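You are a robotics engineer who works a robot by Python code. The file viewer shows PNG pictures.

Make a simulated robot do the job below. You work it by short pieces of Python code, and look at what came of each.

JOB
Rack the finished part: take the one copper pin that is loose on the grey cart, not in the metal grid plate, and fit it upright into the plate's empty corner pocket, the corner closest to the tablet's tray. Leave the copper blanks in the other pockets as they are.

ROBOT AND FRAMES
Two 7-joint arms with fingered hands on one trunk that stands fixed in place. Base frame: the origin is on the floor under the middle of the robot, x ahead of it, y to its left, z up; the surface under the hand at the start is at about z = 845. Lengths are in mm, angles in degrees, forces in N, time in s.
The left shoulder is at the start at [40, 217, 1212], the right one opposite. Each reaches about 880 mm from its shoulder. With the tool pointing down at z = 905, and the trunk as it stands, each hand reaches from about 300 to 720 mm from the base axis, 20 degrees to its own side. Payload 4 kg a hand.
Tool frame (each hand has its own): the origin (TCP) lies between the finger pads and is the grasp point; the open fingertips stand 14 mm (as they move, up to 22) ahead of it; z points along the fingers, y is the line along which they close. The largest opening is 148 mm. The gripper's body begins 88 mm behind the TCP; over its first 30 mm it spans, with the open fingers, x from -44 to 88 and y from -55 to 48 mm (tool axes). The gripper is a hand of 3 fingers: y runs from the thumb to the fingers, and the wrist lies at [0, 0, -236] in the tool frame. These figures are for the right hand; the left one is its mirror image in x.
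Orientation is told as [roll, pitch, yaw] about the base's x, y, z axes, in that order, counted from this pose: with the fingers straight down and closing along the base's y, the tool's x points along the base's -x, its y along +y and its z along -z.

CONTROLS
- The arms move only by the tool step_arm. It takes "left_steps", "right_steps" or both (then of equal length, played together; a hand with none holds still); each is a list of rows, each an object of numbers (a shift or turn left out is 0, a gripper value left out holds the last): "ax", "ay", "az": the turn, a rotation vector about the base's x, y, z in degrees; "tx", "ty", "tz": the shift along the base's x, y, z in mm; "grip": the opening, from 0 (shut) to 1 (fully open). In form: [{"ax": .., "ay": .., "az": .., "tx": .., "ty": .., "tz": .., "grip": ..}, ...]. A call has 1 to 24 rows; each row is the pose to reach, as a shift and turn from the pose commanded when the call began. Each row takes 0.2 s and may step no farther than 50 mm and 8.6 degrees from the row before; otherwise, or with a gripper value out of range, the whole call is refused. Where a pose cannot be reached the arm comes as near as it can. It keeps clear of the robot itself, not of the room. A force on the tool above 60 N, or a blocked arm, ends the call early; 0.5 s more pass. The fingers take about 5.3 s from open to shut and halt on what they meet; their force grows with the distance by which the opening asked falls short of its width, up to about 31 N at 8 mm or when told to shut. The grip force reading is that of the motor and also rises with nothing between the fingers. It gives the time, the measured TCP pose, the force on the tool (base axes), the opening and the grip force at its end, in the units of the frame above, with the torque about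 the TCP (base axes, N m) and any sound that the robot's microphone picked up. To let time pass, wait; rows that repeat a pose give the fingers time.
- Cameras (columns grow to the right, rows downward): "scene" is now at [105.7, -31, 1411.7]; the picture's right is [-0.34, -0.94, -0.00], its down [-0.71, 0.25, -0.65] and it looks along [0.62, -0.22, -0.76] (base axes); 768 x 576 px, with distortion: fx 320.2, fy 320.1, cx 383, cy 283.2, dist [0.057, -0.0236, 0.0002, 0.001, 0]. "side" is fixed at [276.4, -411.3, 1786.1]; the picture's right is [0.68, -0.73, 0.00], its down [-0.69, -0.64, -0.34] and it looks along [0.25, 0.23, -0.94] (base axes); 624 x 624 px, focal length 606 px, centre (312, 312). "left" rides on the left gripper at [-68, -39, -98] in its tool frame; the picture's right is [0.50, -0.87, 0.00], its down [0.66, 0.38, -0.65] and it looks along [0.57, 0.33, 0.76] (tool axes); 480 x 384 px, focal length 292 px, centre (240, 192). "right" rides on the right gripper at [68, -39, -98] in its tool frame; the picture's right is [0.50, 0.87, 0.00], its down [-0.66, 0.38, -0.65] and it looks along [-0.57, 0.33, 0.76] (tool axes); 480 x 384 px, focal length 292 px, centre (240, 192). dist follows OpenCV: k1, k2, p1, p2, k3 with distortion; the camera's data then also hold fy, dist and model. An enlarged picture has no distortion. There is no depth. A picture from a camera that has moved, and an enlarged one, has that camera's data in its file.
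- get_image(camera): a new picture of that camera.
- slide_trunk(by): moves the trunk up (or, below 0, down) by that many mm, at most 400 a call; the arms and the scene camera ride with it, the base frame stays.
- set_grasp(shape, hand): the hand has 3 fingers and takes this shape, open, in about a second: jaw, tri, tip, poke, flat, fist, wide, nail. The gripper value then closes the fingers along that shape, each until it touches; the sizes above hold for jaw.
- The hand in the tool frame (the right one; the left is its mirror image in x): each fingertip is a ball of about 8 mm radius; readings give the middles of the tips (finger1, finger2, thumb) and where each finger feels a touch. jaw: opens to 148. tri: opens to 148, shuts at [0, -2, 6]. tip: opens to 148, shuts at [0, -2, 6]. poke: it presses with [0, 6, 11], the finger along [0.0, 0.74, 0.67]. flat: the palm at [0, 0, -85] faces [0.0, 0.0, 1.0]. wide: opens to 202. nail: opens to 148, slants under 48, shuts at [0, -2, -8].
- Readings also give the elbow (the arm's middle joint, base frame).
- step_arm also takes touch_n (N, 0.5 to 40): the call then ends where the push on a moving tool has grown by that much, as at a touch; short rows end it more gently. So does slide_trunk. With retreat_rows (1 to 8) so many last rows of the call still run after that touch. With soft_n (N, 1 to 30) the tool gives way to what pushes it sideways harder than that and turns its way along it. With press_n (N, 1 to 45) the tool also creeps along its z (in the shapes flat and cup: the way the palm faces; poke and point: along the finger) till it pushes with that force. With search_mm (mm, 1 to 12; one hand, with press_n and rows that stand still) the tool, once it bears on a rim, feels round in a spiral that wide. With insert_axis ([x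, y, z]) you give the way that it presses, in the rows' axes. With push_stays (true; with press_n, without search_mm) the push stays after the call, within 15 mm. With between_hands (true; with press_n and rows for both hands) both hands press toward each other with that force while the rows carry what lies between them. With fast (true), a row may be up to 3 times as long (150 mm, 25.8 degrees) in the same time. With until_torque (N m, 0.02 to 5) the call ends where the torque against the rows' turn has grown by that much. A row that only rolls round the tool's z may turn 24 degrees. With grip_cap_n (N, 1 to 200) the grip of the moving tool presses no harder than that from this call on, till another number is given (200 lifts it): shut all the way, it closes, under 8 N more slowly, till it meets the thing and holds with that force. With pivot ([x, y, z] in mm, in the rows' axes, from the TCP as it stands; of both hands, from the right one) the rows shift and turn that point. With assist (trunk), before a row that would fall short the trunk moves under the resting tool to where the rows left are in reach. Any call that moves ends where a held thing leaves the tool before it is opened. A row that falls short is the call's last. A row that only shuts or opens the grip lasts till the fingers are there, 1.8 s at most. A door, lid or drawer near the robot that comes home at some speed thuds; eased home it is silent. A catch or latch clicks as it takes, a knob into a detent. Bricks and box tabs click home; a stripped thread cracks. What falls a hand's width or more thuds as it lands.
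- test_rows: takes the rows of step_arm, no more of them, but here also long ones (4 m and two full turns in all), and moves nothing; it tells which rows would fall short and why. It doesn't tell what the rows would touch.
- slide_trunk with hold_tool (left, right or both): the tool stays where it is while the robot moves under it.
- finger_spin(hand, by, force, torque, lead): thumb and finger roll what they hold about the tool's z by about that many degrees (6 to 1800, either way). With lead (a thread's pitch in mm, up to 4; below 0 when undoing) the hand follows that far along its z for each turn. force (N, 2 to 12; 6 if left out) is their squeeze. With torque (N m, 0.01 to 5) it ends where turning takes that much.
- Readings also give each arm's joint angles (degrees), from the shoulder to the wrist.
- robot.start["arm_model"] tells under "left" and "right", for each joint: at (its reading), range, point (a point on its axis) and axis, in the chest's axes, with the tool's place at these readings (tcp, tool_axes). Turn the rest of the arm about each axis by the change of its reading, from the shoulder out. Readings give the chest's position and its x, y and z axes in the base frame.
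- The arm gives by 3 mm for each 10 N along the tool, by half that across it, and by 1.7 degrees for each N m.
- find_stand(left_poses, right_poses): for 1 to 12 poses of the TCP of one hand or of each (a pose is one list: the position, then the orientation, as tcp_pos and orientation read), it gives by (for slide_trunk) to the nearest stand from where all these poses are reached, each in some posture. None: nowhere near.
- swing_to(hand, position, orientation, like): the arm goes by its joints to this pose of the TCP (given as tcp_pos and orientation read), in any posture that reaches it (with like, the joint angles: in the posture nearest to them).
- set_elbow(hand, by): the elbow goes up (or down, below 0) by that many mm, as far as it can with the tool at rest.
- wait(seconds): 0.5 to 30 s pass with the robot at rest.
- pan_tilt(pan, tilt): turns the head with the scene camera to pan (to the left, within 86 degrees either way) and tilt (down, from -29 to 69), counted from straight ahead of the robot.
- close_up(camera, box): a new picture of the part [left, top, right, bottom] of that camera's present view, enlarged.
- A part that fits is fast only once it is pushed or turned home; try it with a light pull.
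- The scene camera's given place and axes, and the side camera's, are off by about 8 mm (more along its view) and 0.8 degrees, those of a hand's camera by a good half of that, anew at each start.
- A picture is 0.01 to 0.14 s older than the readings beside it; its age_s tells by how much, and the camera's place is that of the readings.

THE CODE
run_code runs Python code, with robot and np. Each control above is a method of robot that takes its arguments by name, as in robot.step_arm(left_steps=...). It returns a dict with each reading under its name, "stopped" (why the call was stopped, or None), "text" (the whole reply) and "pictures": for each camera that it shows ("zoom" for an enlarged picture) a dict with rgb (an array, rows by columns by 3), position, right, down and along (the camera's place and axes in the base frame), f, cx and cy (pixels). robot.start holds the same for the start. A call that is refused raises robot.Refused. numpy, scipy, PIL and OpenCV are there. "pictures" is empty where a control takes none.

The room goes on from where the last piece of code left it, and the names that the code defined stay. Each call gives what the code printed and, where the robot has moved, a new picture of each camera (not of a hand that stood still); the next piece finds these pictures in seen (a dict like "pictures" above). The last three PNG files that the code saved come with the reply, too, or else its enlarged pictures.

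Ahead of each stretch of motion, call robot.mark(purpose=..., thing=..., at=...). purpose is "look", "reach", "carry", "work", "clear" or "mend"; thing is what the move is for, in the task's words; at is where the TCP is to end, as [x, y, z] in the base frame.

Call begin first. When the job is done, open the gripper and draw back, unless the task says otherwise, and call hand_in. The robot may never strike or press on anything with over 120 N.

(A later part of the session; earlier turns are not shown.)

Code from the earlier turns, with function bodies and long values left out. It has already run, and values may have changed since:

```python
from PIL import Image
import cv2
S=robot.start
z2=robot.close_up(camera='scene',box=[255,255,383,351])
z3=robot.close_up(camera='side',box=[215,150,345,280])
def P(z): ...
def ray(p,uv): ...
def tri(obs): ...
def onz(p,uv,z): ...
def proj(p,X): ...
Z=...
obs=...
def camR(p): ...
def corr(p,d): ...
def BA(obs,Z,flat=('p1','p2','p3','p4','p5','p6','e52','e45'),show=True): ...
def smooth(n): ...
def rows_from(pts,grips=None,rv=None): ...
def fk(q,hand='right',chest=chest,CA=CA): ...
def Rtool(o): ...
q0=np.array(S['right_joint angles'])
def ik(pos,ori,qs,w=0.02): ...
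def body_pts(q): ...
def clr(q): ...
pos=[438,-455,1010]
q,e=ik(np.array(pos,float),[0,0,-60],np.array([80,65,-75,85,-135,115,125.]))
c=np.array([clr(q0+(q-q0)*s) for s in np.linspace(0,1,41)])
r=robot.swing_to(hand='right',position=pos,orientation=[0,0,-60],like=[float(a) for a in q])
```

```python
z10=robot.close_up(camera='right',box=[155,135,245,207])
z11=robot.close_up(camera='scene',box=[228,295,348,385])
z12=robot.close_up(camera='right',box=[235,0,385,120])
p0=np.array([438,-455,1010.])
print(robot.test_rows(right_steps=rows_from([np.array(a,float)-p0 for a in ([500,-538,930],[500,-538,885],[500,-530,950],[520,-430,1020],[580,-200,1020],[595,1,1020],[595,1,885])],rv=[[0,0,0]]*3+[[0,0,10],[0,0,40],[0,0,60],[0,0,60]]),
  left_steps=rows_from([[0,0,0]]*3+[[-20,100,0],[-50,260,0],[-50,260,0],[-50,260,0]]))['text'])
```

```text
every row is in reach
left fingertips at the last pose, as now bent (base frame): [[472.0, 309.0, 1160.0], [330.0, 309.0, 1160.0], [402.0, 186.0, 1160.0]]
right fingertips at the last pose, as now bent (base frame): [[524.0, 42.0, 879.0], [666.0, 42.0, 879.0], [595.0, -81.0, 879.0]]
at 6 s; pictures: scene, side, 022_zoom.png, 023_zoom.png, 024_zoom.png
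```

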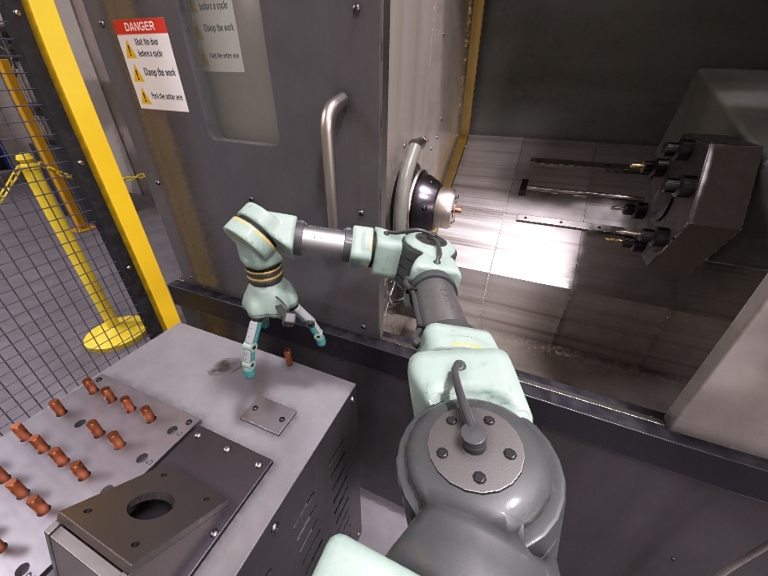

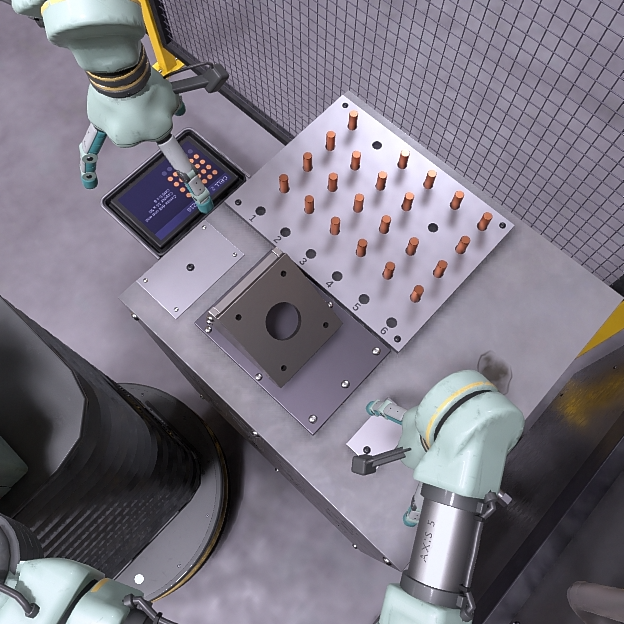

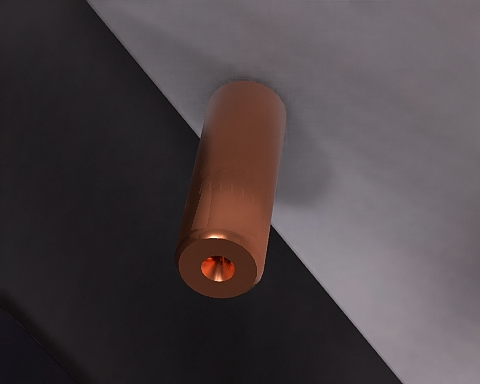

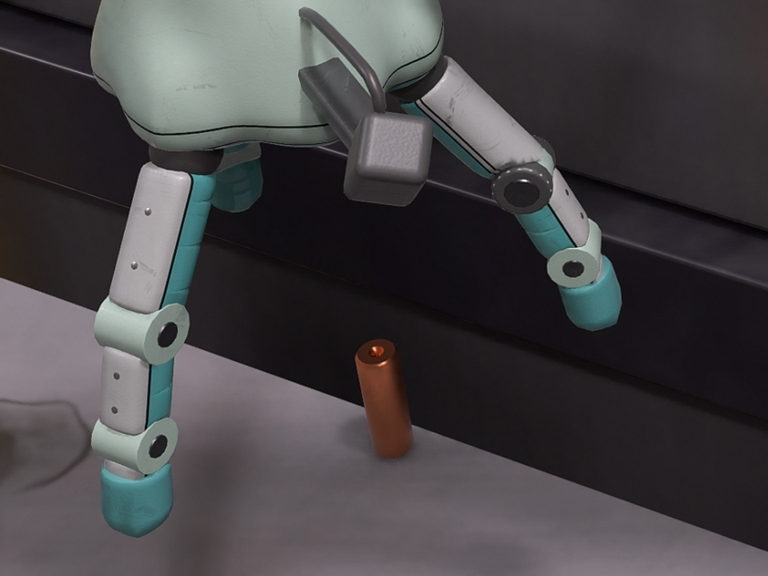

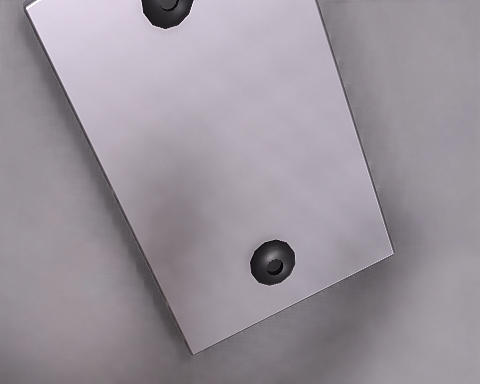

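```python
Z[10]=('right',P(z10));Z[11]=('scene',P(z11));Z[12]=('right',P(z12));Z[0]=('right',S['pictures']['right'])
obs['pin']+=[(10,(218,268)),(11,(376,351))]
obs['c1']=[(0,(197,110.5)),(12,(193,353.5))]
obs['c2']=[(0,(239.5,133)),(12,(393.5,253))]
D,X=BA(obs,Z)
```

```text
pin [ 500.3  -537.85  891.81] [[0.0, -0.2], [0.0, -0.0], [0.1, -0.2], [0.0, 0.2], [-0.0, 0.2]]
p1 [594.26   5.36 854.46] [[-0.0, -0.2], [-0.1, 0.1]]
p2 [594.28 -54.85 854.48] [[0.0, 0.0], [0.0, -0.0]]
p3 [ 594.13 -114.38  854.5 ] [[-0.2, -0.3], [-0.3, -0.4]]
p4 [ 594.01 -174.61  854.49] [[0.1, -0.1], [0.1, -0.2]]
p5 [ 594.15 -234.76  854.48] [[-0.1, -0.0], [-0.1, 0.2], [0.1, 0.2]]
p6 [ 594.31 -294.65  854.48] [[0.1, 0.2], [-0.0, 0.4], [0.0, 0.3]]
s1 [578.8   45.29 855.65] [[0.0, 0.0], [-0.0, -0.0]]
s6 [ 579.09 -319.81  855.6 ] [[0.3, 0.2], [0.2, 0.1], [-0.1, 0.0]]
sf6 [ 859.35 -319.71  854.67] [[0.0, 0.3], [-0.1, 0.1], [-0.3, -0.1]]
sf1 [858.1   45.44 856.19] [[-0.3, -0.2], [-0.1, -0.3], [0.1, -0.2]]
e52 [834.04 -54.74 854.46] [[0.3, 0.1], [0.1, 0.0], [0.4, 0.4]]
e45 [ 774.1  -234.81  854.49] [[0.1, -0.1], [0.0, 0.2]]
fxA [ 511.89 -134.88  942.76] [[-0.0, -0.5], [0.3, 0.2]]
fxB [ 511.52 -224.05  878.5 ] [[-0.2, -0.3], [0.1, -0.2], [-0.1, -0.3]]
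fxC [ 415.72 -134.83  943.24] [[0.0, -0.2], [0.1, 0.1]]
fxtop [ 535.57 -118.05  954.24] [[0.0, 0.3], [-0.2, -0.2]]
c1 [ 500.96 -429.14  844.62] [[-0.2, 0.5], [-0.1, -0.1]]
c2 [ 501.51 -369.22  843.83] [[-0.1, 0.2], [-0.0, -0.0]]
{'scene': array([ -1.36,  -6.96, -12.65,   0.4 ,  -0.5 ,  -1.16]), 'side': array([ 1.51, -0.49, -4.39, -0.15,  0.05,  0.02]), 'right': array([ 1.36, -2.7 ,  0.18, -0.05, -0.02, -0.31])}
sd [2.71 2.94 1.81 0.16 0.18 0.07 3.32 3.25 2.56 0.19 0.2  0.13 1.01 1.83 2.22 0.14 0.17 0.13 0.8  0.86 3.38 1.15 0.87 3.51]
at 6 s; pictures: none, as the robot has not moved
```

```python
cmd=np.array([438,-455,1010.]);tgt=np.array([500.3,-537.9,915.])
n=18;s=smooth(n);t=np.arange(1,n+1)/n
# curved path: across first, ending straight down
B=np.array([cmd,cmd+[35,-45,-20],tgt+[0,0,45],tgt])
def bez(B,s):
    s=s[:,None];return (1-s)**3*B[0]+3*(1-s)**2*s*B[1]+3*(1-s)*s**2*B[2]+s**3*B[3]
pts=bez(B,s)-cmd
robot.mark(purpose='reach',thing='loose copper pin',at=tgt.tolist())
r=robot.step_arm(right_steps=rows_from(pts,grips=[0.3]*n));cmd=tgt
def show(r): print('\n'.join(l for l in r['text'].split('\n') if not l.startswith('left_')))
show(r);rC=r
z13=robot.close_up(camera='right',box=[140,70,340,230])
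z14=robot.close_up(camera='scene',box=[248,315,328,375])
```

```text
time_s: 10.3
right_tcp_pos: [499.8, -537.8, 915.8]
right_orientation: [0.0, 0.0, -60.0]
right_ft_force: [0.4, 0.2, -0.4]
right_wrist_torque: [-0.04, 0.0, 0.0]
right_finger_gap: 44.2
right_gripper_force: 0.0
right_shape: jaw
right_fingertips: [[25.8, 14.8, 6.0], [-25.7, 14.9, 6.5], [-0.3, -30.0, 5.9]]
right_joint angles: [70.8, 64.6, -70.4, 71.8, -133.3, 108.5, 121.2]
right_elbow: [216.9, -534.4, 1161.2]
right joints allow a turn about the tool's z of: [60.0, -300.0]
trunk travel left (down, up): [-383.0, 123.0]
chest position: [4.9, -2.3, 1211.5]
chest axes: [[1.0, 0.0, -0.0045], [0.0, 1.0, 0.002], [0.0045, -0.002, 1.0]]
head pan, tilt: [-68.0, 32.0]
at 10 s; pictures: scene, right, side, 028_zoom.png, 029_zoom.png
```

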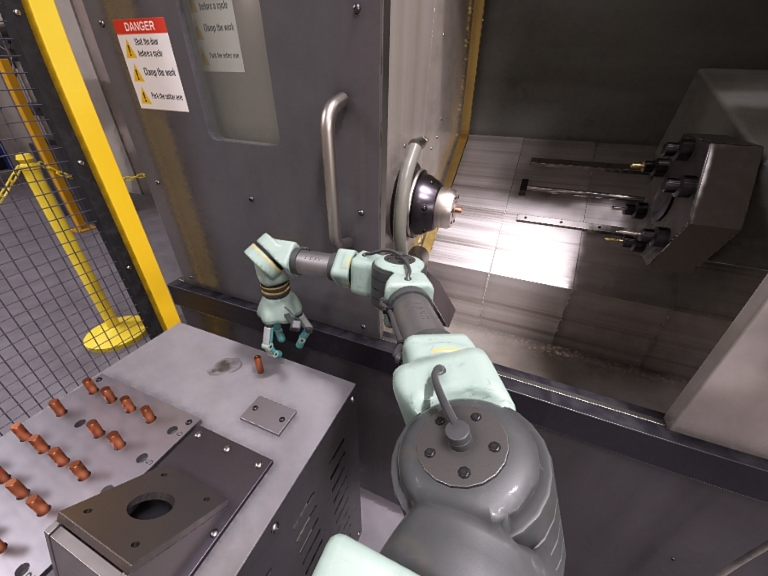

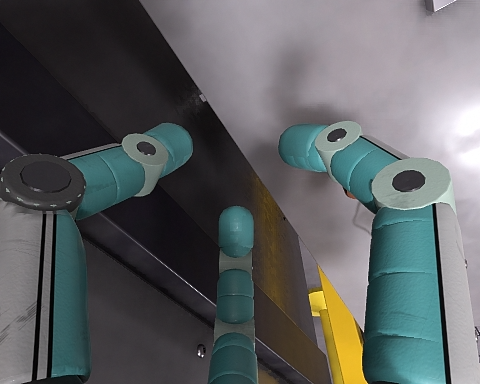

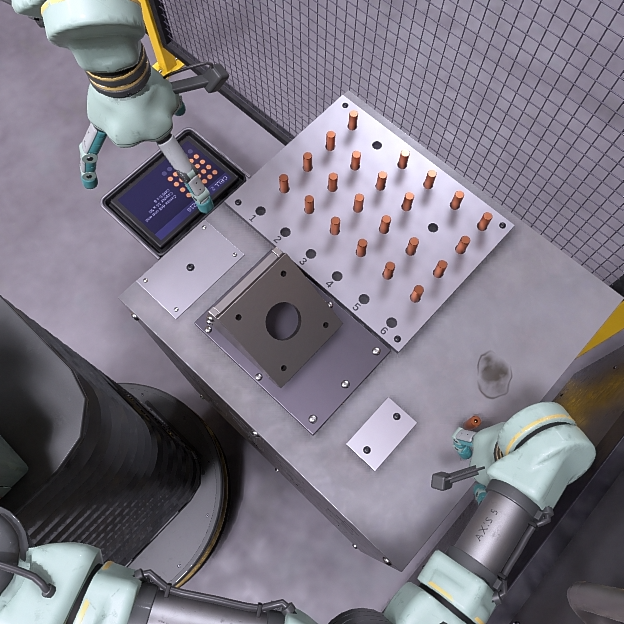

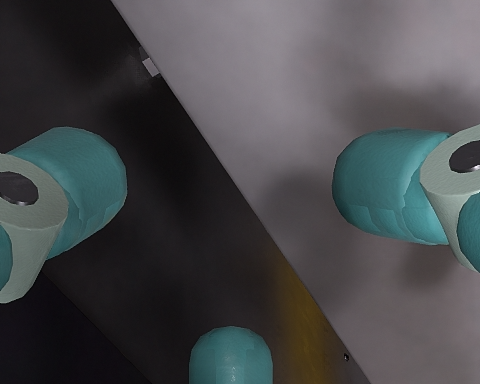

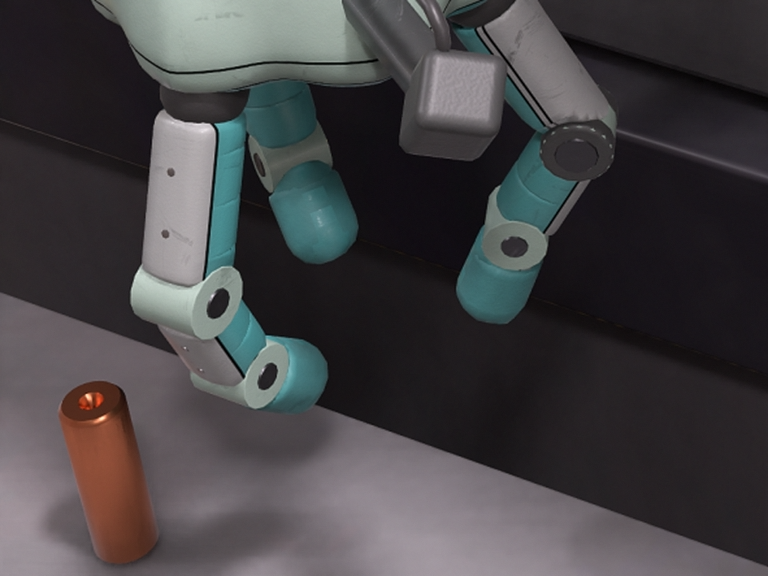

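```python
z15=robot.close_up(camera='side',box=[435,385,515,465])
z16=robot.close_up(camera='scene',box=[228,325,308,385])
z17=robot.close_up(camera='right',box=[310,155,400,227])
print(onz(corr(P(z14),D['scene']),(91,401),891.8))
```

```text
[ 549.99 -490.14  891.8 ]
at 10 s; pictures: 031_zoom.png, 032_zoom.png, 033_zoom.png
```

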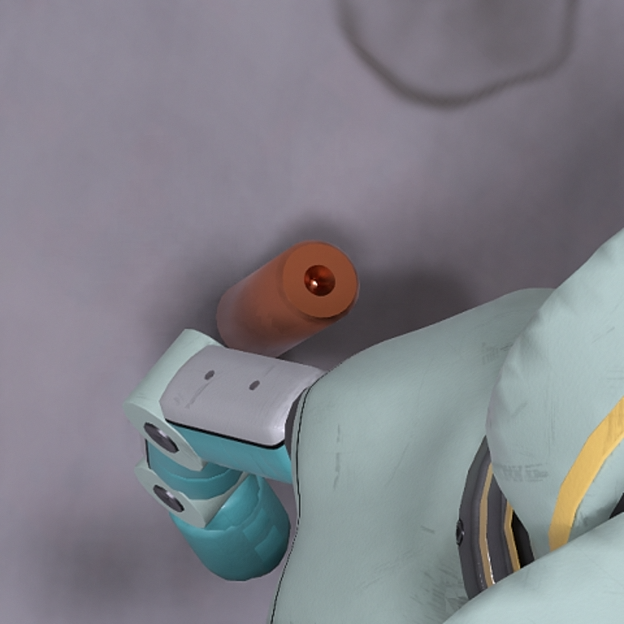

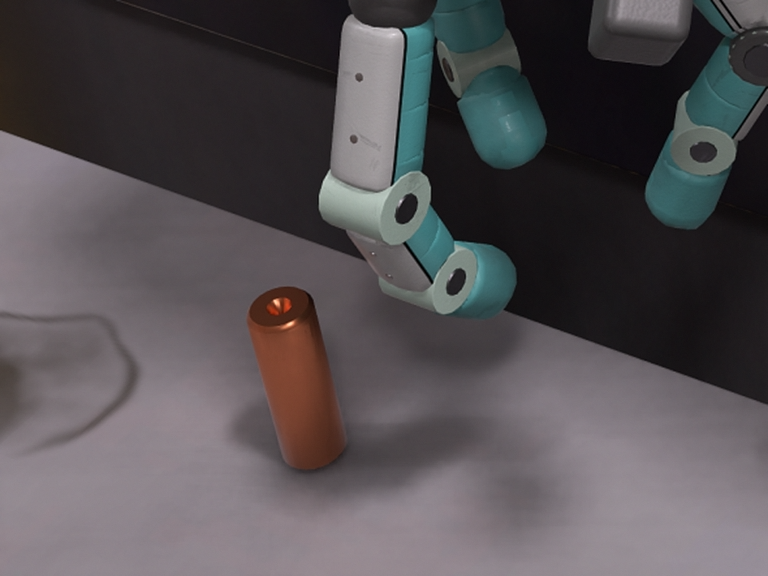

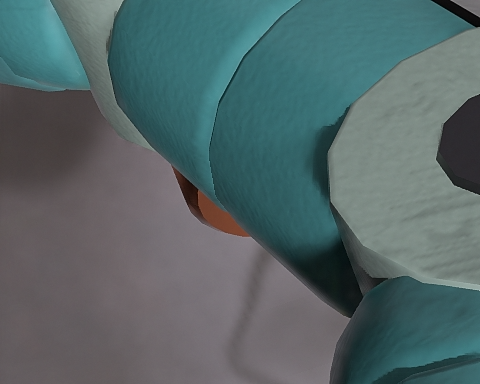

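```python
pin,e=tri([(corr(P(z15),D['side']),(319.5,280)),(corr(P(z16),D['scene']),(279,306))]);print(pin,e)
assert np.linalg.norm(pin-[550,-490,892])<5
tgt=np.array([pin[0],pin[1],910.])
n=7;B=np.array([cmd,cmd+[15,12,8],tgt+[-6,-4,14],tgt])
robot.mark(purpose='reach',thing='loose copper pin',at=tgt.tolist())
r=robot.step_arm(right_steps=rows_from(bez(B,smooth(n))-cmd));cmd=tgt
show(r);rD=r
z18=robot.close_up(camera='right',box=[140,70,340,230])
z19=robot.close_up(camera='scene',box=[218,325,298,385])
```

```text
[ 550.19 -490.38  891.75] [0.1, 0.1]
time_s: 12.0
right_tcp_pos: [548.9, -489.1, 910.6]
right_orientation: [0.0, 0.0, -60.0]
right_ft_force: [0.2, 0.5, -0.7]
right_wrist_torque: [-0.01, 0.02, 0.02]
right_finger_gap: 44.2
right_gripper_force: 0.0
right_shape: jaw
right_fingertips: [[25.8, 14.8, 6.0], [-25.7, 14.9, 6.5], [-0.3, -30.0, 5.9]]
right_joint angles: [73.3, 55.1, -71.5, 65.3, -136.0, 109.5, 123.4]
right_elbow: [264.5, -497.7, 1156.1]
right joints allow a turn about the tool's z of: [60.0, -300.0]
trunk travel left (down, up): [-383.0, 123.0]
chest position: [6.4, -2.2, 1212.4]
chest axes: [[1.0, 0.0, -0.0047], [0.0, 1.0, 0.0019], [0.0047, -0.0019, 1.0]]
head pan, tilt: [-68.0, 32.0]
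at 12 s; pictures: scene, right, side, 035_zoom.png, 036_zoom.png
```

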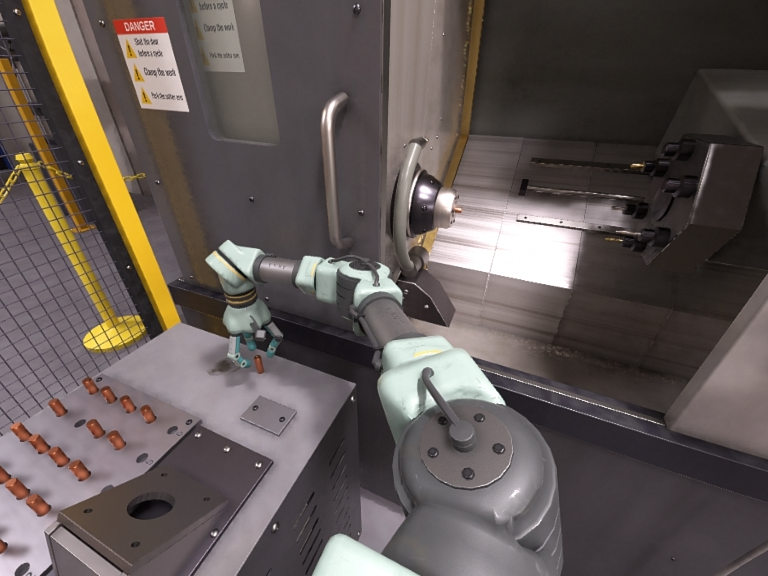

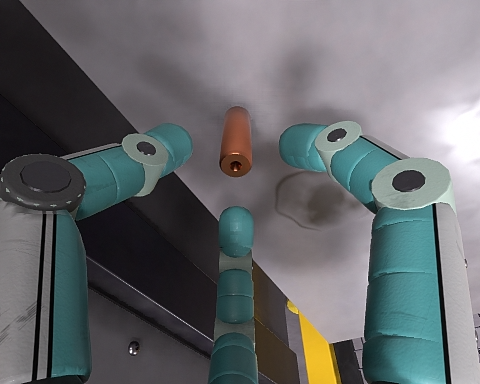

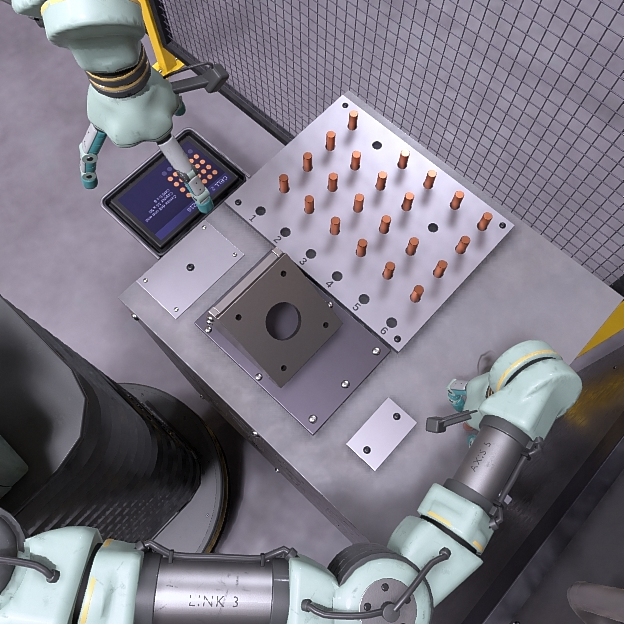

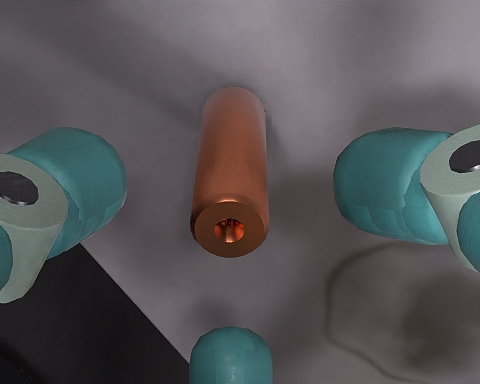

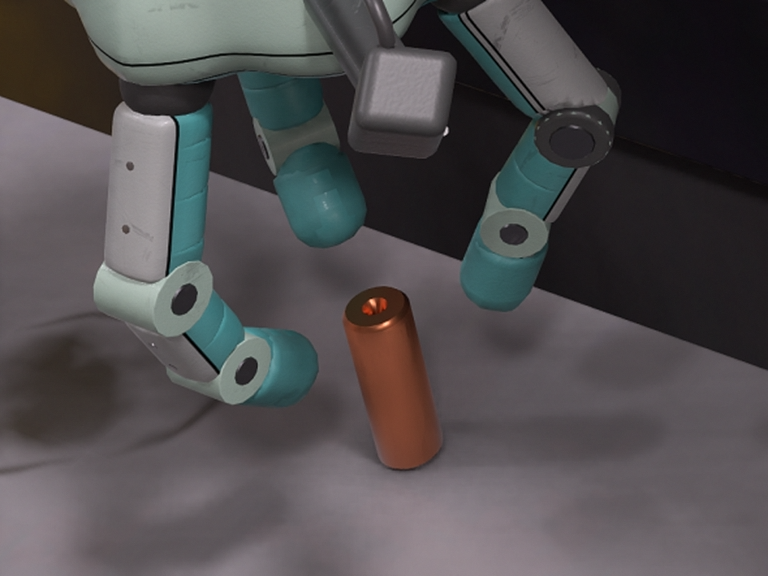

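```python
def tool(r): return np.array(r['right_tcp_pos']),Rtool(r['right_orientation'])
Z[15]=('side',P(z15));Z[16]=('scene',P(z16));Z[18]=('right',P(z18));Z[19]=('scene',P(z19))
obs['pin2']=[(15,(319.5,280)),(16,(279,306)),(18,(229.5,229.5)),(19,(374.5,306))]
D,X=BA(obs,Z)
p,R=tool(rD)
for nm,z,c in (('right',z18,'right'),('scene',z19,'scene')):
    C=corr(P(z),D[c]);im=P(z)['rgb'].copy()
    im=cv2.resize(im,None,fx=2,fy=2,interpolation=cv2.INTER_CUBIC) if nm=='right' else im;k=2 if nm=='right' else 1
    for t in rD['right_fingertips']:
        w=p+R@np.array(t);uv=proj(C,w);rad=C['f']*8/((w-C['position'])@C['along']);print(nm,uv,rad)
        cv2.circle(im,tuple(int(round(a*k)) for a in uv),int(rad*k),(255,255,0),1)
    for dz in (-1,-49):
        ring=X['pin2']+np.array([[8*np.cos(a),8*np.sin(a),dz] for a in np.linspace(0,2*np.pi,40)])
        cv2.polylines(im,[np.round(proj(C,ring)*k).astype(np.int32)],True,(0,255,0),1)
    Image.fromarray(im).save(f'ov_{nm}.png')
print(R.T@(X['pin2']-p))
```

```text
pin [ 500.76 -537.95  893.11] [[-0.0, -0.1], [-0.2, 0.2], [0.0, -0.2], [-0.1, 0.8], [0.0, 1.2]]
p1 [594.23   5.4  856.76] [[-0.0, -0.2], [-0.1, 0.1]]
p2 [594.29 -54.77 856.78] [[0.1, -0.0], [-0.0, -0.0]]
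p3 [ 594.14 -114.38  856.79] [[-0.2, -0.2], [-0.2, -0.3]]
p4 [ 594.06 -174.58  856.78] [[0.1, -0.0], [0.1, -0.1]]
p5 [ 594.25 -234.61  856.76] [[-0.2, -0.0], [-0.0, 0.3], [0.2, 0.1]]
p6 [ 594.44 -294.49  856.76] [[-0.0, 0.2], [0.1, 0.5], [0.2, 0.1]]
s1 [578.72  45.27 857.98] [[0.0, 0.0], [-0.0, -0.0]]
s6 [ 579.41 -319.65  857.53] [[0.2, 0.2], [0.2, 0.1], [-0.1, 0.0]]
sf6 [ 859.32 -319.47  857.94] [[-0.0, 0.3], [0.1, -0.2], [-0.3, -0.4]]
sf1 [857.67  45.38 859.49] [[-0.3, -0.2], [-0.0, -0.4], [0.1, -0.3]]
e52 [834.49 -54.46 856.8 ] [[0.5, 0.1], [-0.2, 0.2], [0.2, -0.2]]
e45 [ 774.49 -234.66  856.79] [[0.2, -0.0], [-0.1, 0.3]]
fxA [ 511.88 -134.71  944.5 ] [[-0.0, -0.5], [0.3, 0.2]]
fxB [ 511.69 -223.89  880.19] [[-0.3, -0.2], [0.1, -0.1], [-0.2, -0.1]]
fxC [ 415.72 -134.66  944.72] [[0.0, -0.2], [0.1, 0.1]]
fxtop [ 535.53 -117.88  956.06] [[0.0, 0.4], [-0.3, -0.2]]
c1 [ 501.24 -429.03  845.5 ] [[-0.1, 0.2], [-0.0, -0.1]]
c2 [ 501.56 -369.07  844.85] [[0.1, -0.1], [0.0, 0.0]]
pin2 [ 550.55 -490.42  893.72] [[0.3, -0.3], [0.1, -0.3], [0.1, -0.8], [-0.1, -0.2]]
{'scene': array([ -1.18,  -6.11, -13.65,   0.57,  -0.53,  -1.12]), 'side': array([ 0.18, -0.24, -6.41, -0.09,  0.13, -0.04]), 'right': array([ 2.27, -2.81, -1.34, -0.27, -0.14, -0.45])}
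sd [2.49 2.8  1.69 0.15 0.16 0.07 3.26 3.03 2.39 0.17 0.19 0.12 0.7  1.73 2.11 0.1  0.1  0.12 0.73 0.8  3.3  0.97 0.87 3.36]
right [378.45 186.61] 46.34678622806688
right [231.19 361.58] 37.18004016694405
right [ 78.49 185.7 ] 46.23043078166793
scene [281.05 359.8 ] 33.415233097525274
scene [328.49 213.16] 31.548936821686624
scene [493.13 268.85] 32.24020307262754
[-1.97  0.77 16.88]
at 12 s; pictures: ov_right.png, ov_scene.png
```

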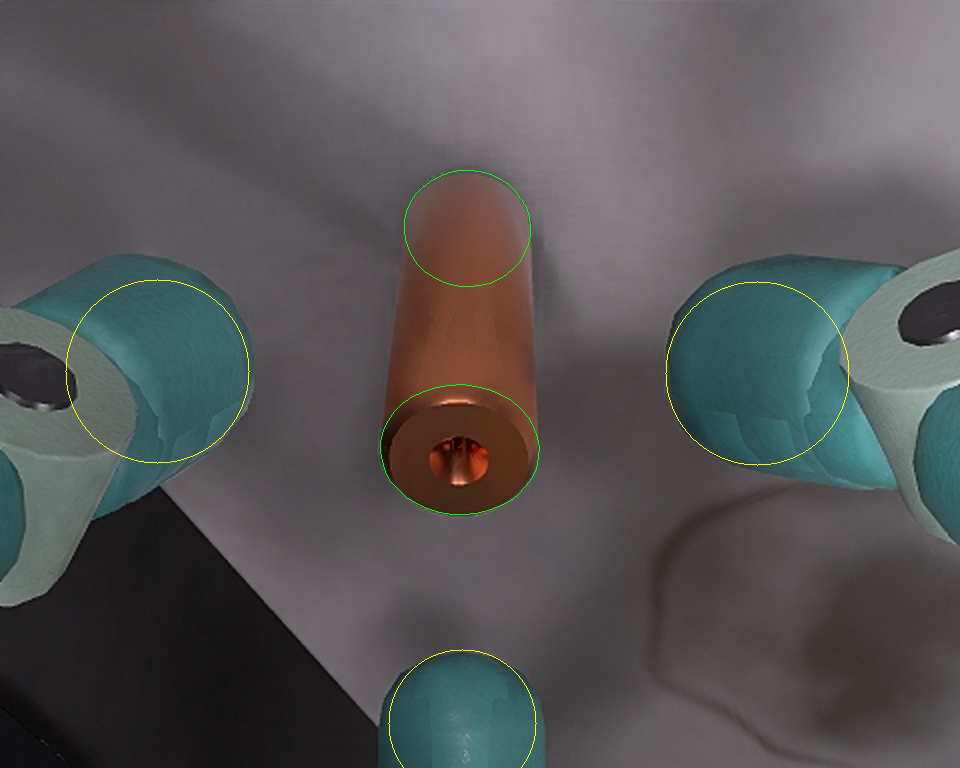

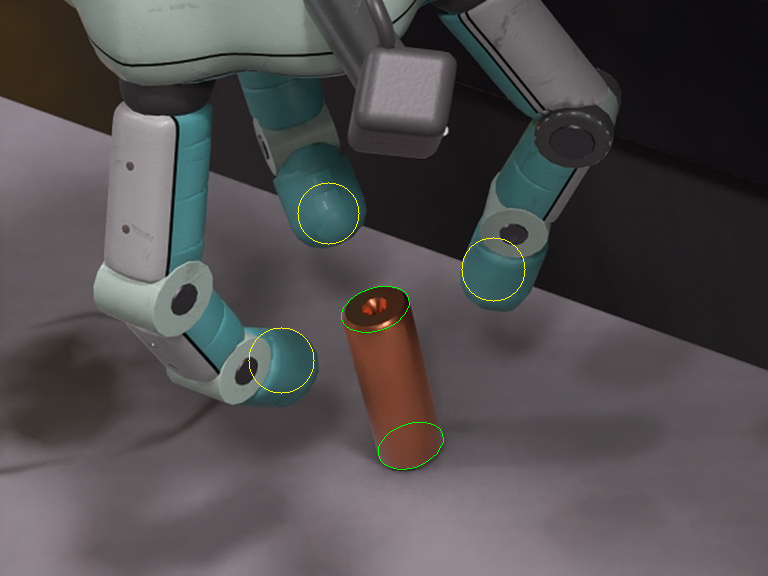

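```python
print('blank top',tri([(corr(P(z2),D['scene']),(217,84)),(corr(P(z3),D['side']),(329,131.5))]))
tgt=np.array([551.0,-490.9,885.])
n=6
robot.mark(purpose='reach',thing='loose copper pin',at=tgt.tolist())
r=robot.step_arm(right_steps=rows_from(smooth(n)[:,None]*(tgt-cmd),grips=[0.2]*n));cmd=tgt
show(r);rE=r
z20=robot.close_up(camera='right',box=[140,90,340,250])
p,R=tool(r);print(R.T@(X['pin2']-p),proj(corr(P(z20),D['right']),X['pin2']))
```

```text
blank top (array([654.17,   5.61, 893.95]), [0.0, 0.0])
time_s: 13.6
right_tcp_pos: [551.0, -490.2, 884.8]
right_orientation: [0.0, 0.0, -60.0]
right_ft_force: [-0.1, -0.4, -0.3]
right_wrist_torque: [0.02, 0.02, 0.03]
right_finger_gap: 30.0
right_gripper_force: 0.0
right_shape: jaw
right_fingertips: [[20.0, 10.9, 6.2], [-19.6, 10.9, 6.3], [0.7, -22.7, 5.1]]
right_joint angles: [70.3, 53.9, -70.5, 63.0, -135.5, 106.0, 123.9]
right_elbow: [266.9, -494.2, 1144.2]
right joints allow a turn about the tool's z of: [60.0, -300.0]
trunk travel left (down, up): [-383.0, 123.0]
chest position: [6.4, -2.1, 1212.3]
chest axes: [[1.0, 0.0, -0.0047], [0.0, 1.0, 0.0018], [0.0047, -0.0018, 1.0]]
head pan, tilt: [-68.0, 32.0]
[ 0.03 -0.5  -8.92] [218.18 251.83]
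at 14 s; pictures: scene, right, side, 039_zoom.png
```

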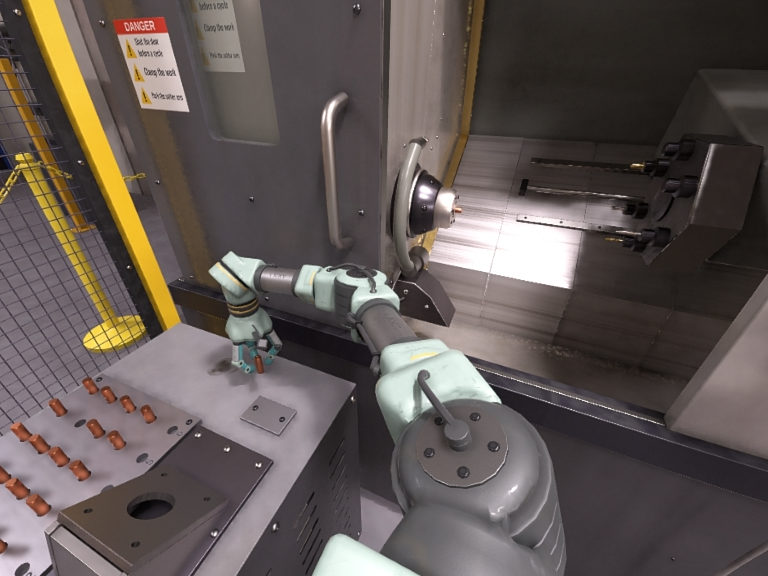

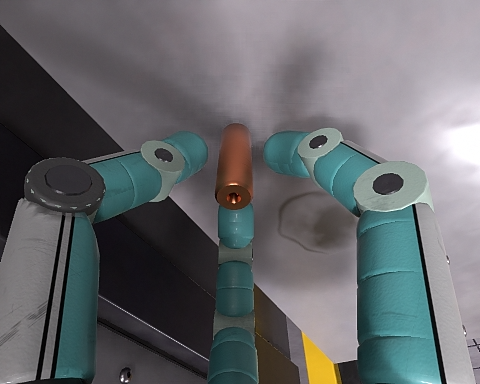

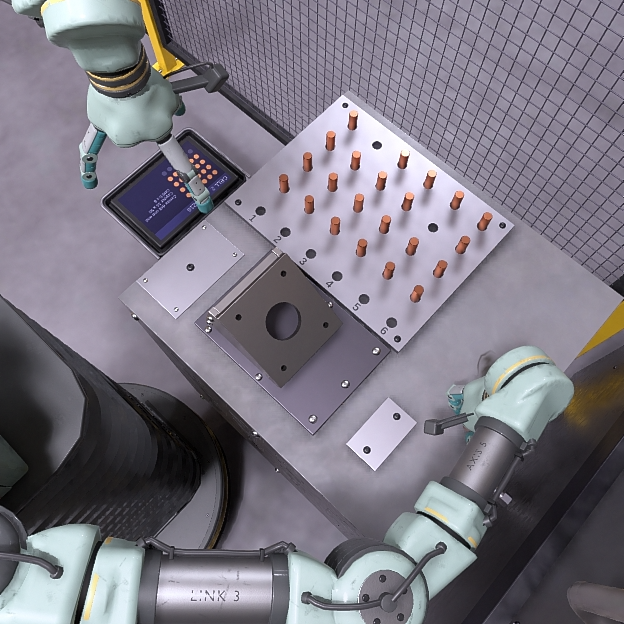

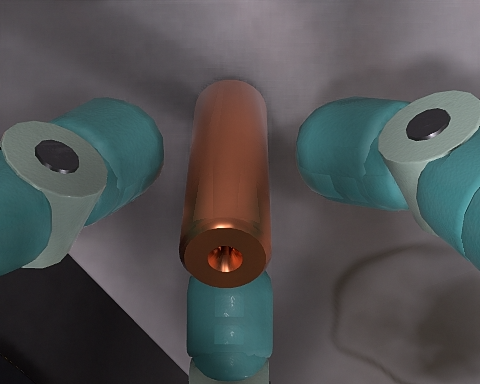

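```python
robot.mark(purpose='reach',thing='loose copper pin',at=cmd.tolist())
r=robot.step_arm(right_steps=[{'grip':0.0}],grip_cap_n=18)
show(r);rF=r
z21=robot.close_up(camera='right',box=[140,90,340,250])
z22=robot.close_up(camera='scene',box=[218,325,298,385])
```

```text
time_s: 15.5
right_tcp_pos: [551.0, -490.2, 884.5]
right_orientation: [0.0, 0.0, -60.0]
right_ft_force: [0.0, -0.8, -0.3]
right_mean force: [-0.05, 0.1, 0.21]
right_wrist_torque: [0.0, -0.01, -0.03]
right_finger_gap: 12.6
right_gripper_force: 18.2
right_shape: jaw
right_fingertips: [[11.8, 6.5, 5.1], [-10.9, 6.8, 4.6], [0.0, -11.6, 4.9]]
right_touch: [[8.1, 4.8, 5.7], [-6.8, 5.4, 5.4], [0.4, -6.9, 4.7]]
right_joint angles: [70.3, 53.9, -70.5, 63.0, -135.5, 106.0, 123.9]
right_elbow: [266.9, -494.2, 1144.2]
right joints allow a turn about the tool's z of: [60.0, -300.0]
trunk travel left (down, up): [-383.0, 123.0]
chest position: [6.6, -2.2, 1212.3]
chest axes: [[1.0, 0.0, -0.0048], [0.0, 1.0, 0.0019], [0.0048, -0.0019, 1.0]]
head pan, tilt: [-68.0, 32.0]
at 16 s; pictures: scene, right, side, 042_zoom.png, 043_zoom.png
```

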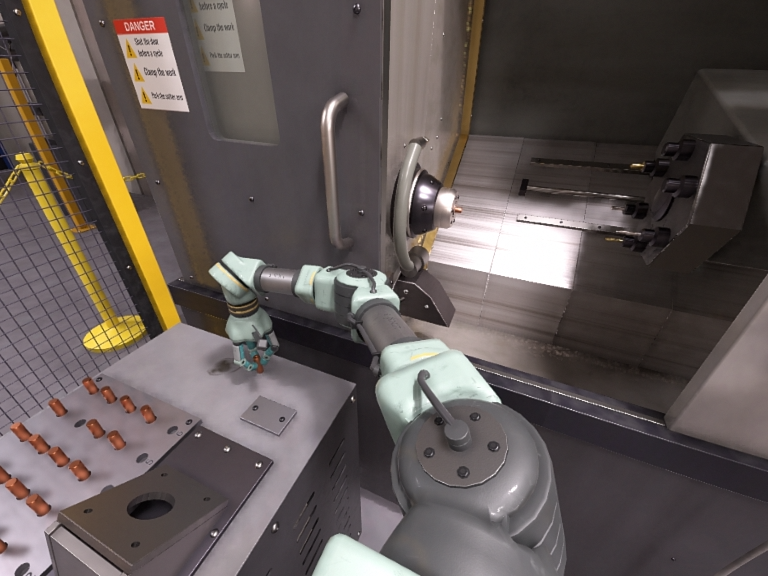

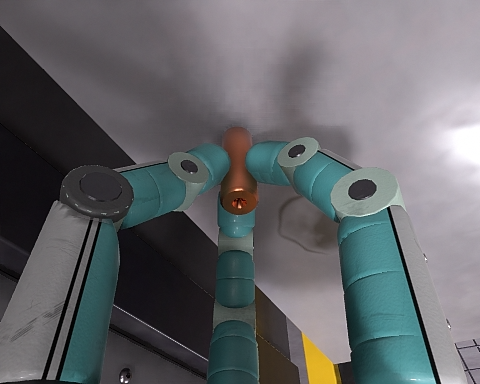

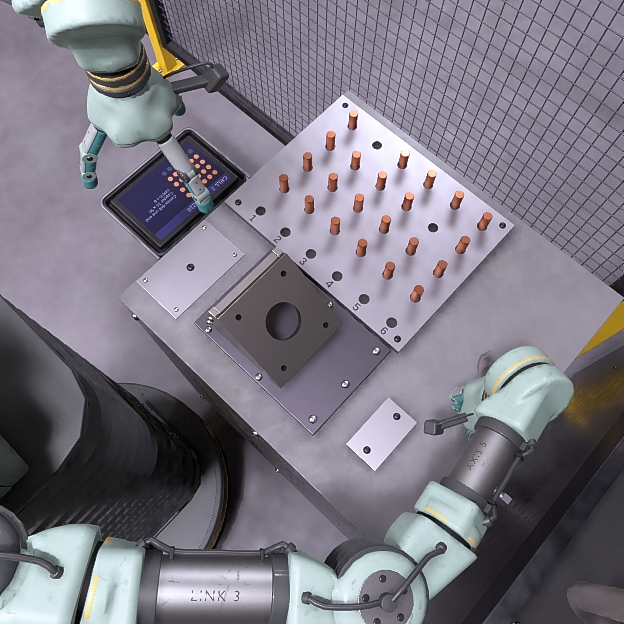

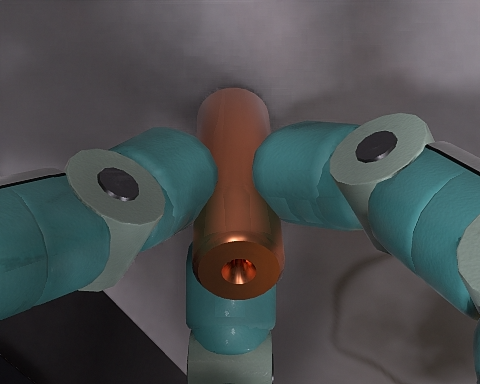

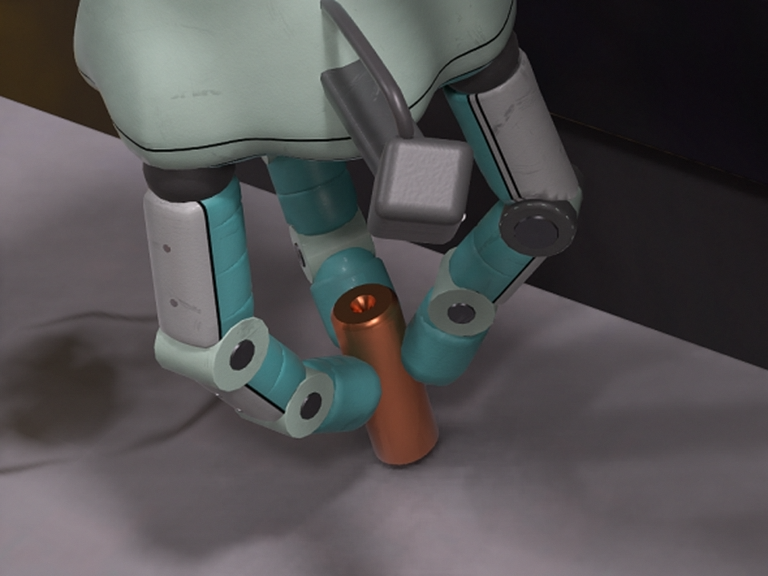

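```python
from math import comb
def bezn(B,s):
    B=np.array(B,float);n=len(B)-1;s=s[:,None]
    return sum(comb(n,i)*(1-s)**(n-i)*s**i*B[i] for i in range(n+1))
def by_len(B,s):
    u=np.linspace(0,1,800);c=bezn(B,u);L=np.r_[0,np.cumsum(np.linalg.norm(np.diff(c,axis=0),axis=1))]
    return bezn(B,np.interp(s*L[-1],L,u))
tgt=np.array([594.3,5.4,917.])
B=[cmd,cmd+[0,0,130],[565,-440,1030],[605,-60,1040],tgt+[0,0,170],tgt]
n=24;pts=by_len(B,smooth(n))
yaw=60*smooth(n)
print(np.c_[pts,np.linalg.norm(np.diff(np.r_[[cmd],pts],axis=0),axis=1),yaw])
Rrows=rows_from(pts-cmd,rv=[[0,0,a] for a in yaw])
sl=np.r_[smooth(13),np.ones(n-13)]
Lrows=rows_from(sl[:,None]*np.array([-30,220,0.]))
print(robot.test_rows(right_steps=Rrows,left_steps=Lrows)['text'])
```

```text
[[ 551.   -490.89  888.31    3.31    0.3 ]
 [ 551.06 -490.66  897.84    9.54    1.18]
 [ 551.32 -489.52  913.     15.2     2.58]
 [ 552.08 -485.66  932.9    20.28    4.44]
 [ 553.82 -475.56  955.43   24.75    6.73]
 [ 556.77 -456.16  976.34   28.68    9.38]
 [ 560.52 -428.77  992.73   32.14   12.34]
 [ 564.61 -396.24 1005.04   35.02   15.56]
 [ 568.8  -360.4  1014.46   37.3    18.98]
 [ 572.95 -322.32 1021.83   39.01   22.57]
 [ 576.98 -282.8  1027.63   40.14   26.26]
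 [ 580.81 -242.52 1032.08   40.71   30.  ]
 [ 584.35 -202.09 1035.2    40.71   33.74]
 [ 587.55 -162.11 1036.82   40.14   37.43]
 [ 590.31 -123.2  1036.53   39.     41.02]
 [ 592.55  -86.1  1033.46   37.3    44.44]
 [ 594.14  -51.96 1025.94   34.99   47.66]
 [ 594.9   -23.56 1011.13   32.04   50.62]
 [ 594.89   -5.83  988.73   28.57   53.27]
 [ 594.61    1.76  965.15   24.77   55.56]
 [ 594.41    4.43  945.03   20.3    57.42]
 [ 594.32    5.23  929.85   15.21   58.82]
 [ 594.3     5.39  920.31    9.54   59.7 ]
 [ 594.3     5.4   917.      3.31   60.  ]]
every row is in reach
left fingertips at the last pose, as now bent (base frame): [[492.0, 269.0, 1160.0], [350.0, 269.0, 1160.0], [422.0, 146.0, 1160.0]]
right fingertips at the last pose, as now bent (base frame): [[582.0, 12.0, 912.0], [605.0, 12.0, 912.0], [594.0, -7.0, 912.0]]
at 16 s; pictures: scene, side
```

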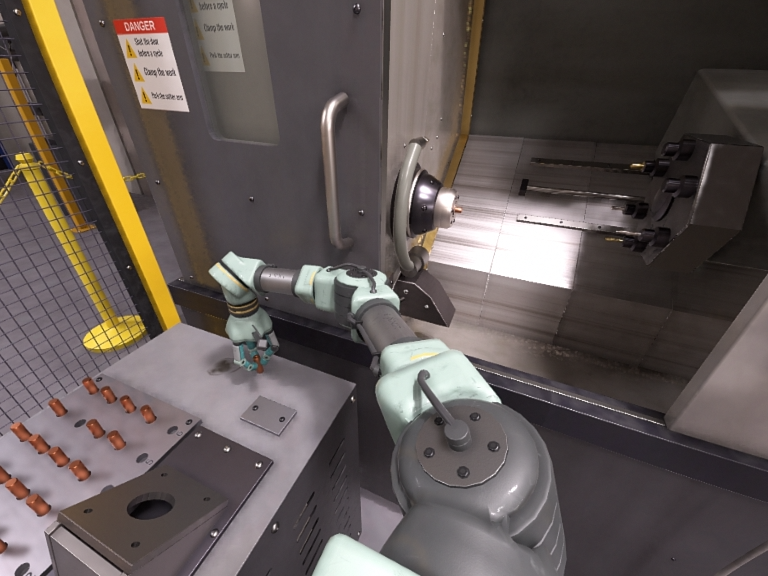

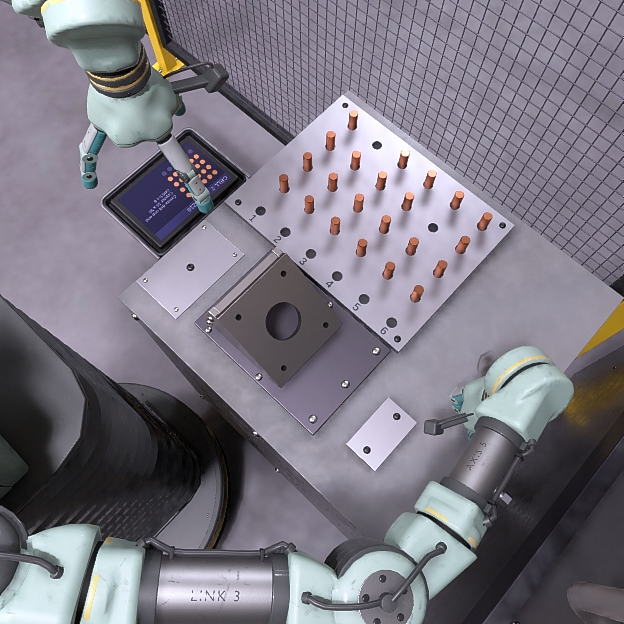

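```python
robot.mark(purpose='carry',thing='copper pin to the empty corner pocket',at=tgt.tolist())
r=robot.step_arm(right_steps=Rrows,left_steps=Lrows)
print(r['stopped'])
if r['stopped'] is None:
    cmd=tgt
    robot.mark(purpose='look',thing='empty corner pocket',at=tgt.tolist())
    r=robot.pan_tilt(pan=-19.7,tilt=48.8)
print(r['text']);rG=r
z23=robot.close_up(camera='right',box=[150,80,330,224])
z24=robot.close_up(camera='scene',box=[248,245,344,317])
```

```text
None
time_s: 23.3
left_tcp_pos: [420.7, 227.9, 1166.9]
left_orientation: [-0.1, 0.1, 0.1]
left_ft_force: [-0.3, -0.3, -0.1]
left_wrist_torque: [-0.03, 0.01, 0.02]
left_finger_gap: 147.9
left_gripper_force: 0.1
left_shape: jaw
left_fingertips: [[-70.7, 41.4, 5.4], [71.7, 40.2, 5.9], [-0.1, -81.8, 6.0]]
left_joint angles: [116.6, 46.9, -89.0, 110.7, -111.2, 128.0, -69.0]
left_elbow: [282.2, 462.7, 1333.5]
right_tcp_pos: [594.0, 6.1, 917.3]
right_orientation: [0.0, 0.0, -0.2]
right_ft_force: [1.2, 0.6, -0.7]
right_wrist_torque: [0.01, -0.02, 0.02]
right_finger_gap: 12.9
right_gripper_force: 17.9
right_shape: jaw
right_fingertips: [[11.8, 6.5, 5.1], [-12.3, 6.6, 4.8], [0.0, -11.6, 4.9]]
right_touch: [[7.2, 3.9, 5.1], [-6.6, 3.3, 5.6], [0.0, -7.1, 5.6]]
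right_joint angles: [81.0, 2.7, -83.0, 57.6, -136.9, 110.2, 108.9]
right_elbow: [405.0, -204.1, 1158.9]
trunk travel left (down, up): [-383.0, 123.0]
chest position: [6.4, 1.2, 1212.2]
chest axes: [[1.0, 0.0, -0.005], [0.0, 1.0, -0.0013], [0.005, 0.0013, 1.0]]
head pan, tilt: [-19.6, 48.9]
at 23 s; pictures: scene, right, left, side, 049_zoom.png, 050_zoom.png
```

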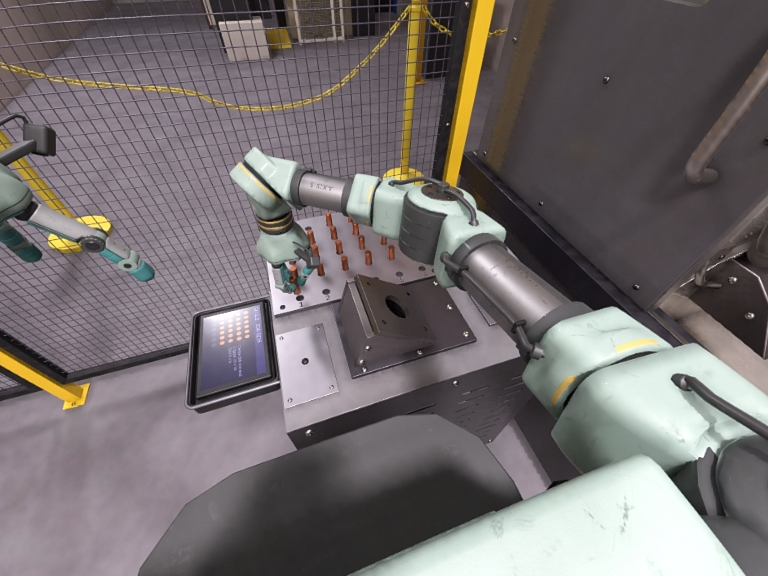

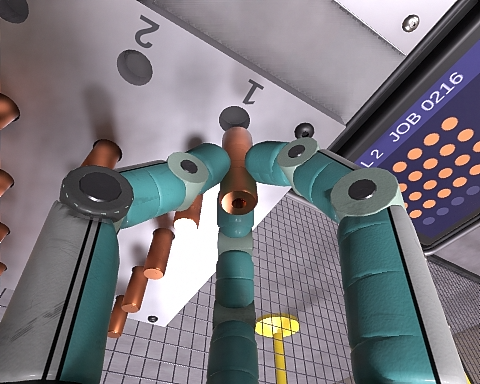

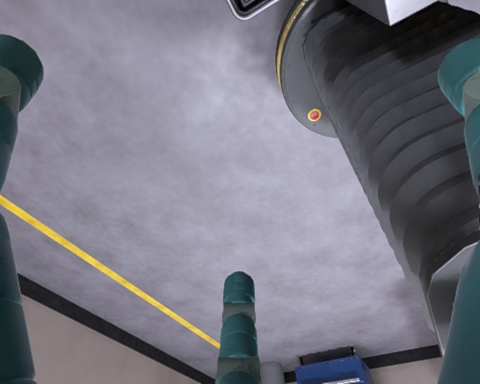

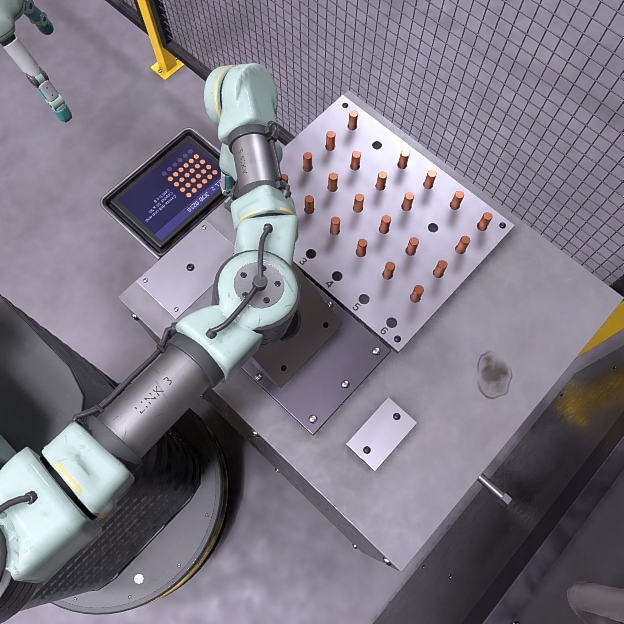

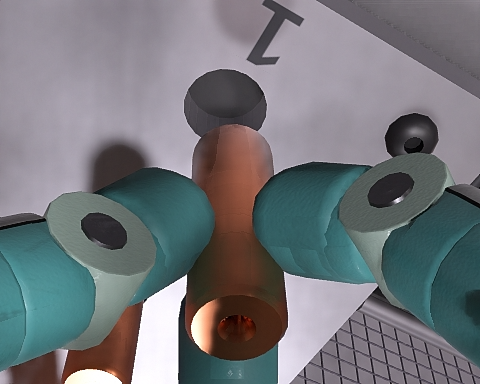

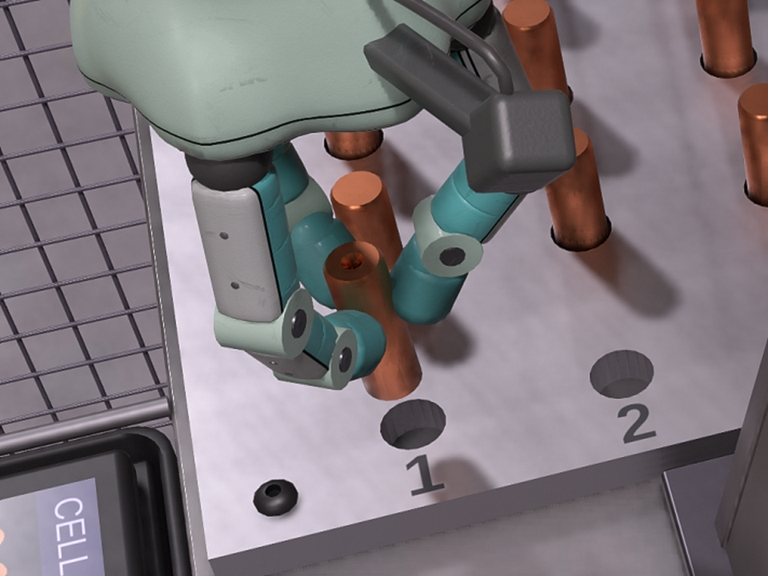

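```python
z25=robot.close_up(camera='right',box=[195,95,275,159])
z26=robot.close_up(camera='right',box=[198,165,278,229])
z27=robot.close_up(camera='scene',box=[270,268,322,307])
def ring(c,rad,ax=(0,0,1),n=60):
    ax=np.array(ax,float);ax/=np.linalg.norm(ax);u=np.cross(ax,[0,1,0]);u/=np.linalg.norm(u);v=np.cross(ax,u)
    a=np.linspace(0,2*np.pi,n);return np.array(c)+rad*(np.outer(np.cos(a),u)+np.outer(np.sin(a),v))
print(tri([(corr(P(z23),D['right']),(225.5,104)),(corr(P(z24),D['scene']),(413,424))]))
print(tri([(corr(P(z23),D['right']),(237.5,328)),(corr(P(z24),D['scene']),(351.5,261))]))
```

```text
(array([594.36,   5.01, 856.06]), [0.6, 0.6])
(array([594.86,   8.8 , 925.73]), [0.0, 0.0])
at 23 s; pictures: 052_zoom.png, 053_zoom.png, 054_zoom.png
```

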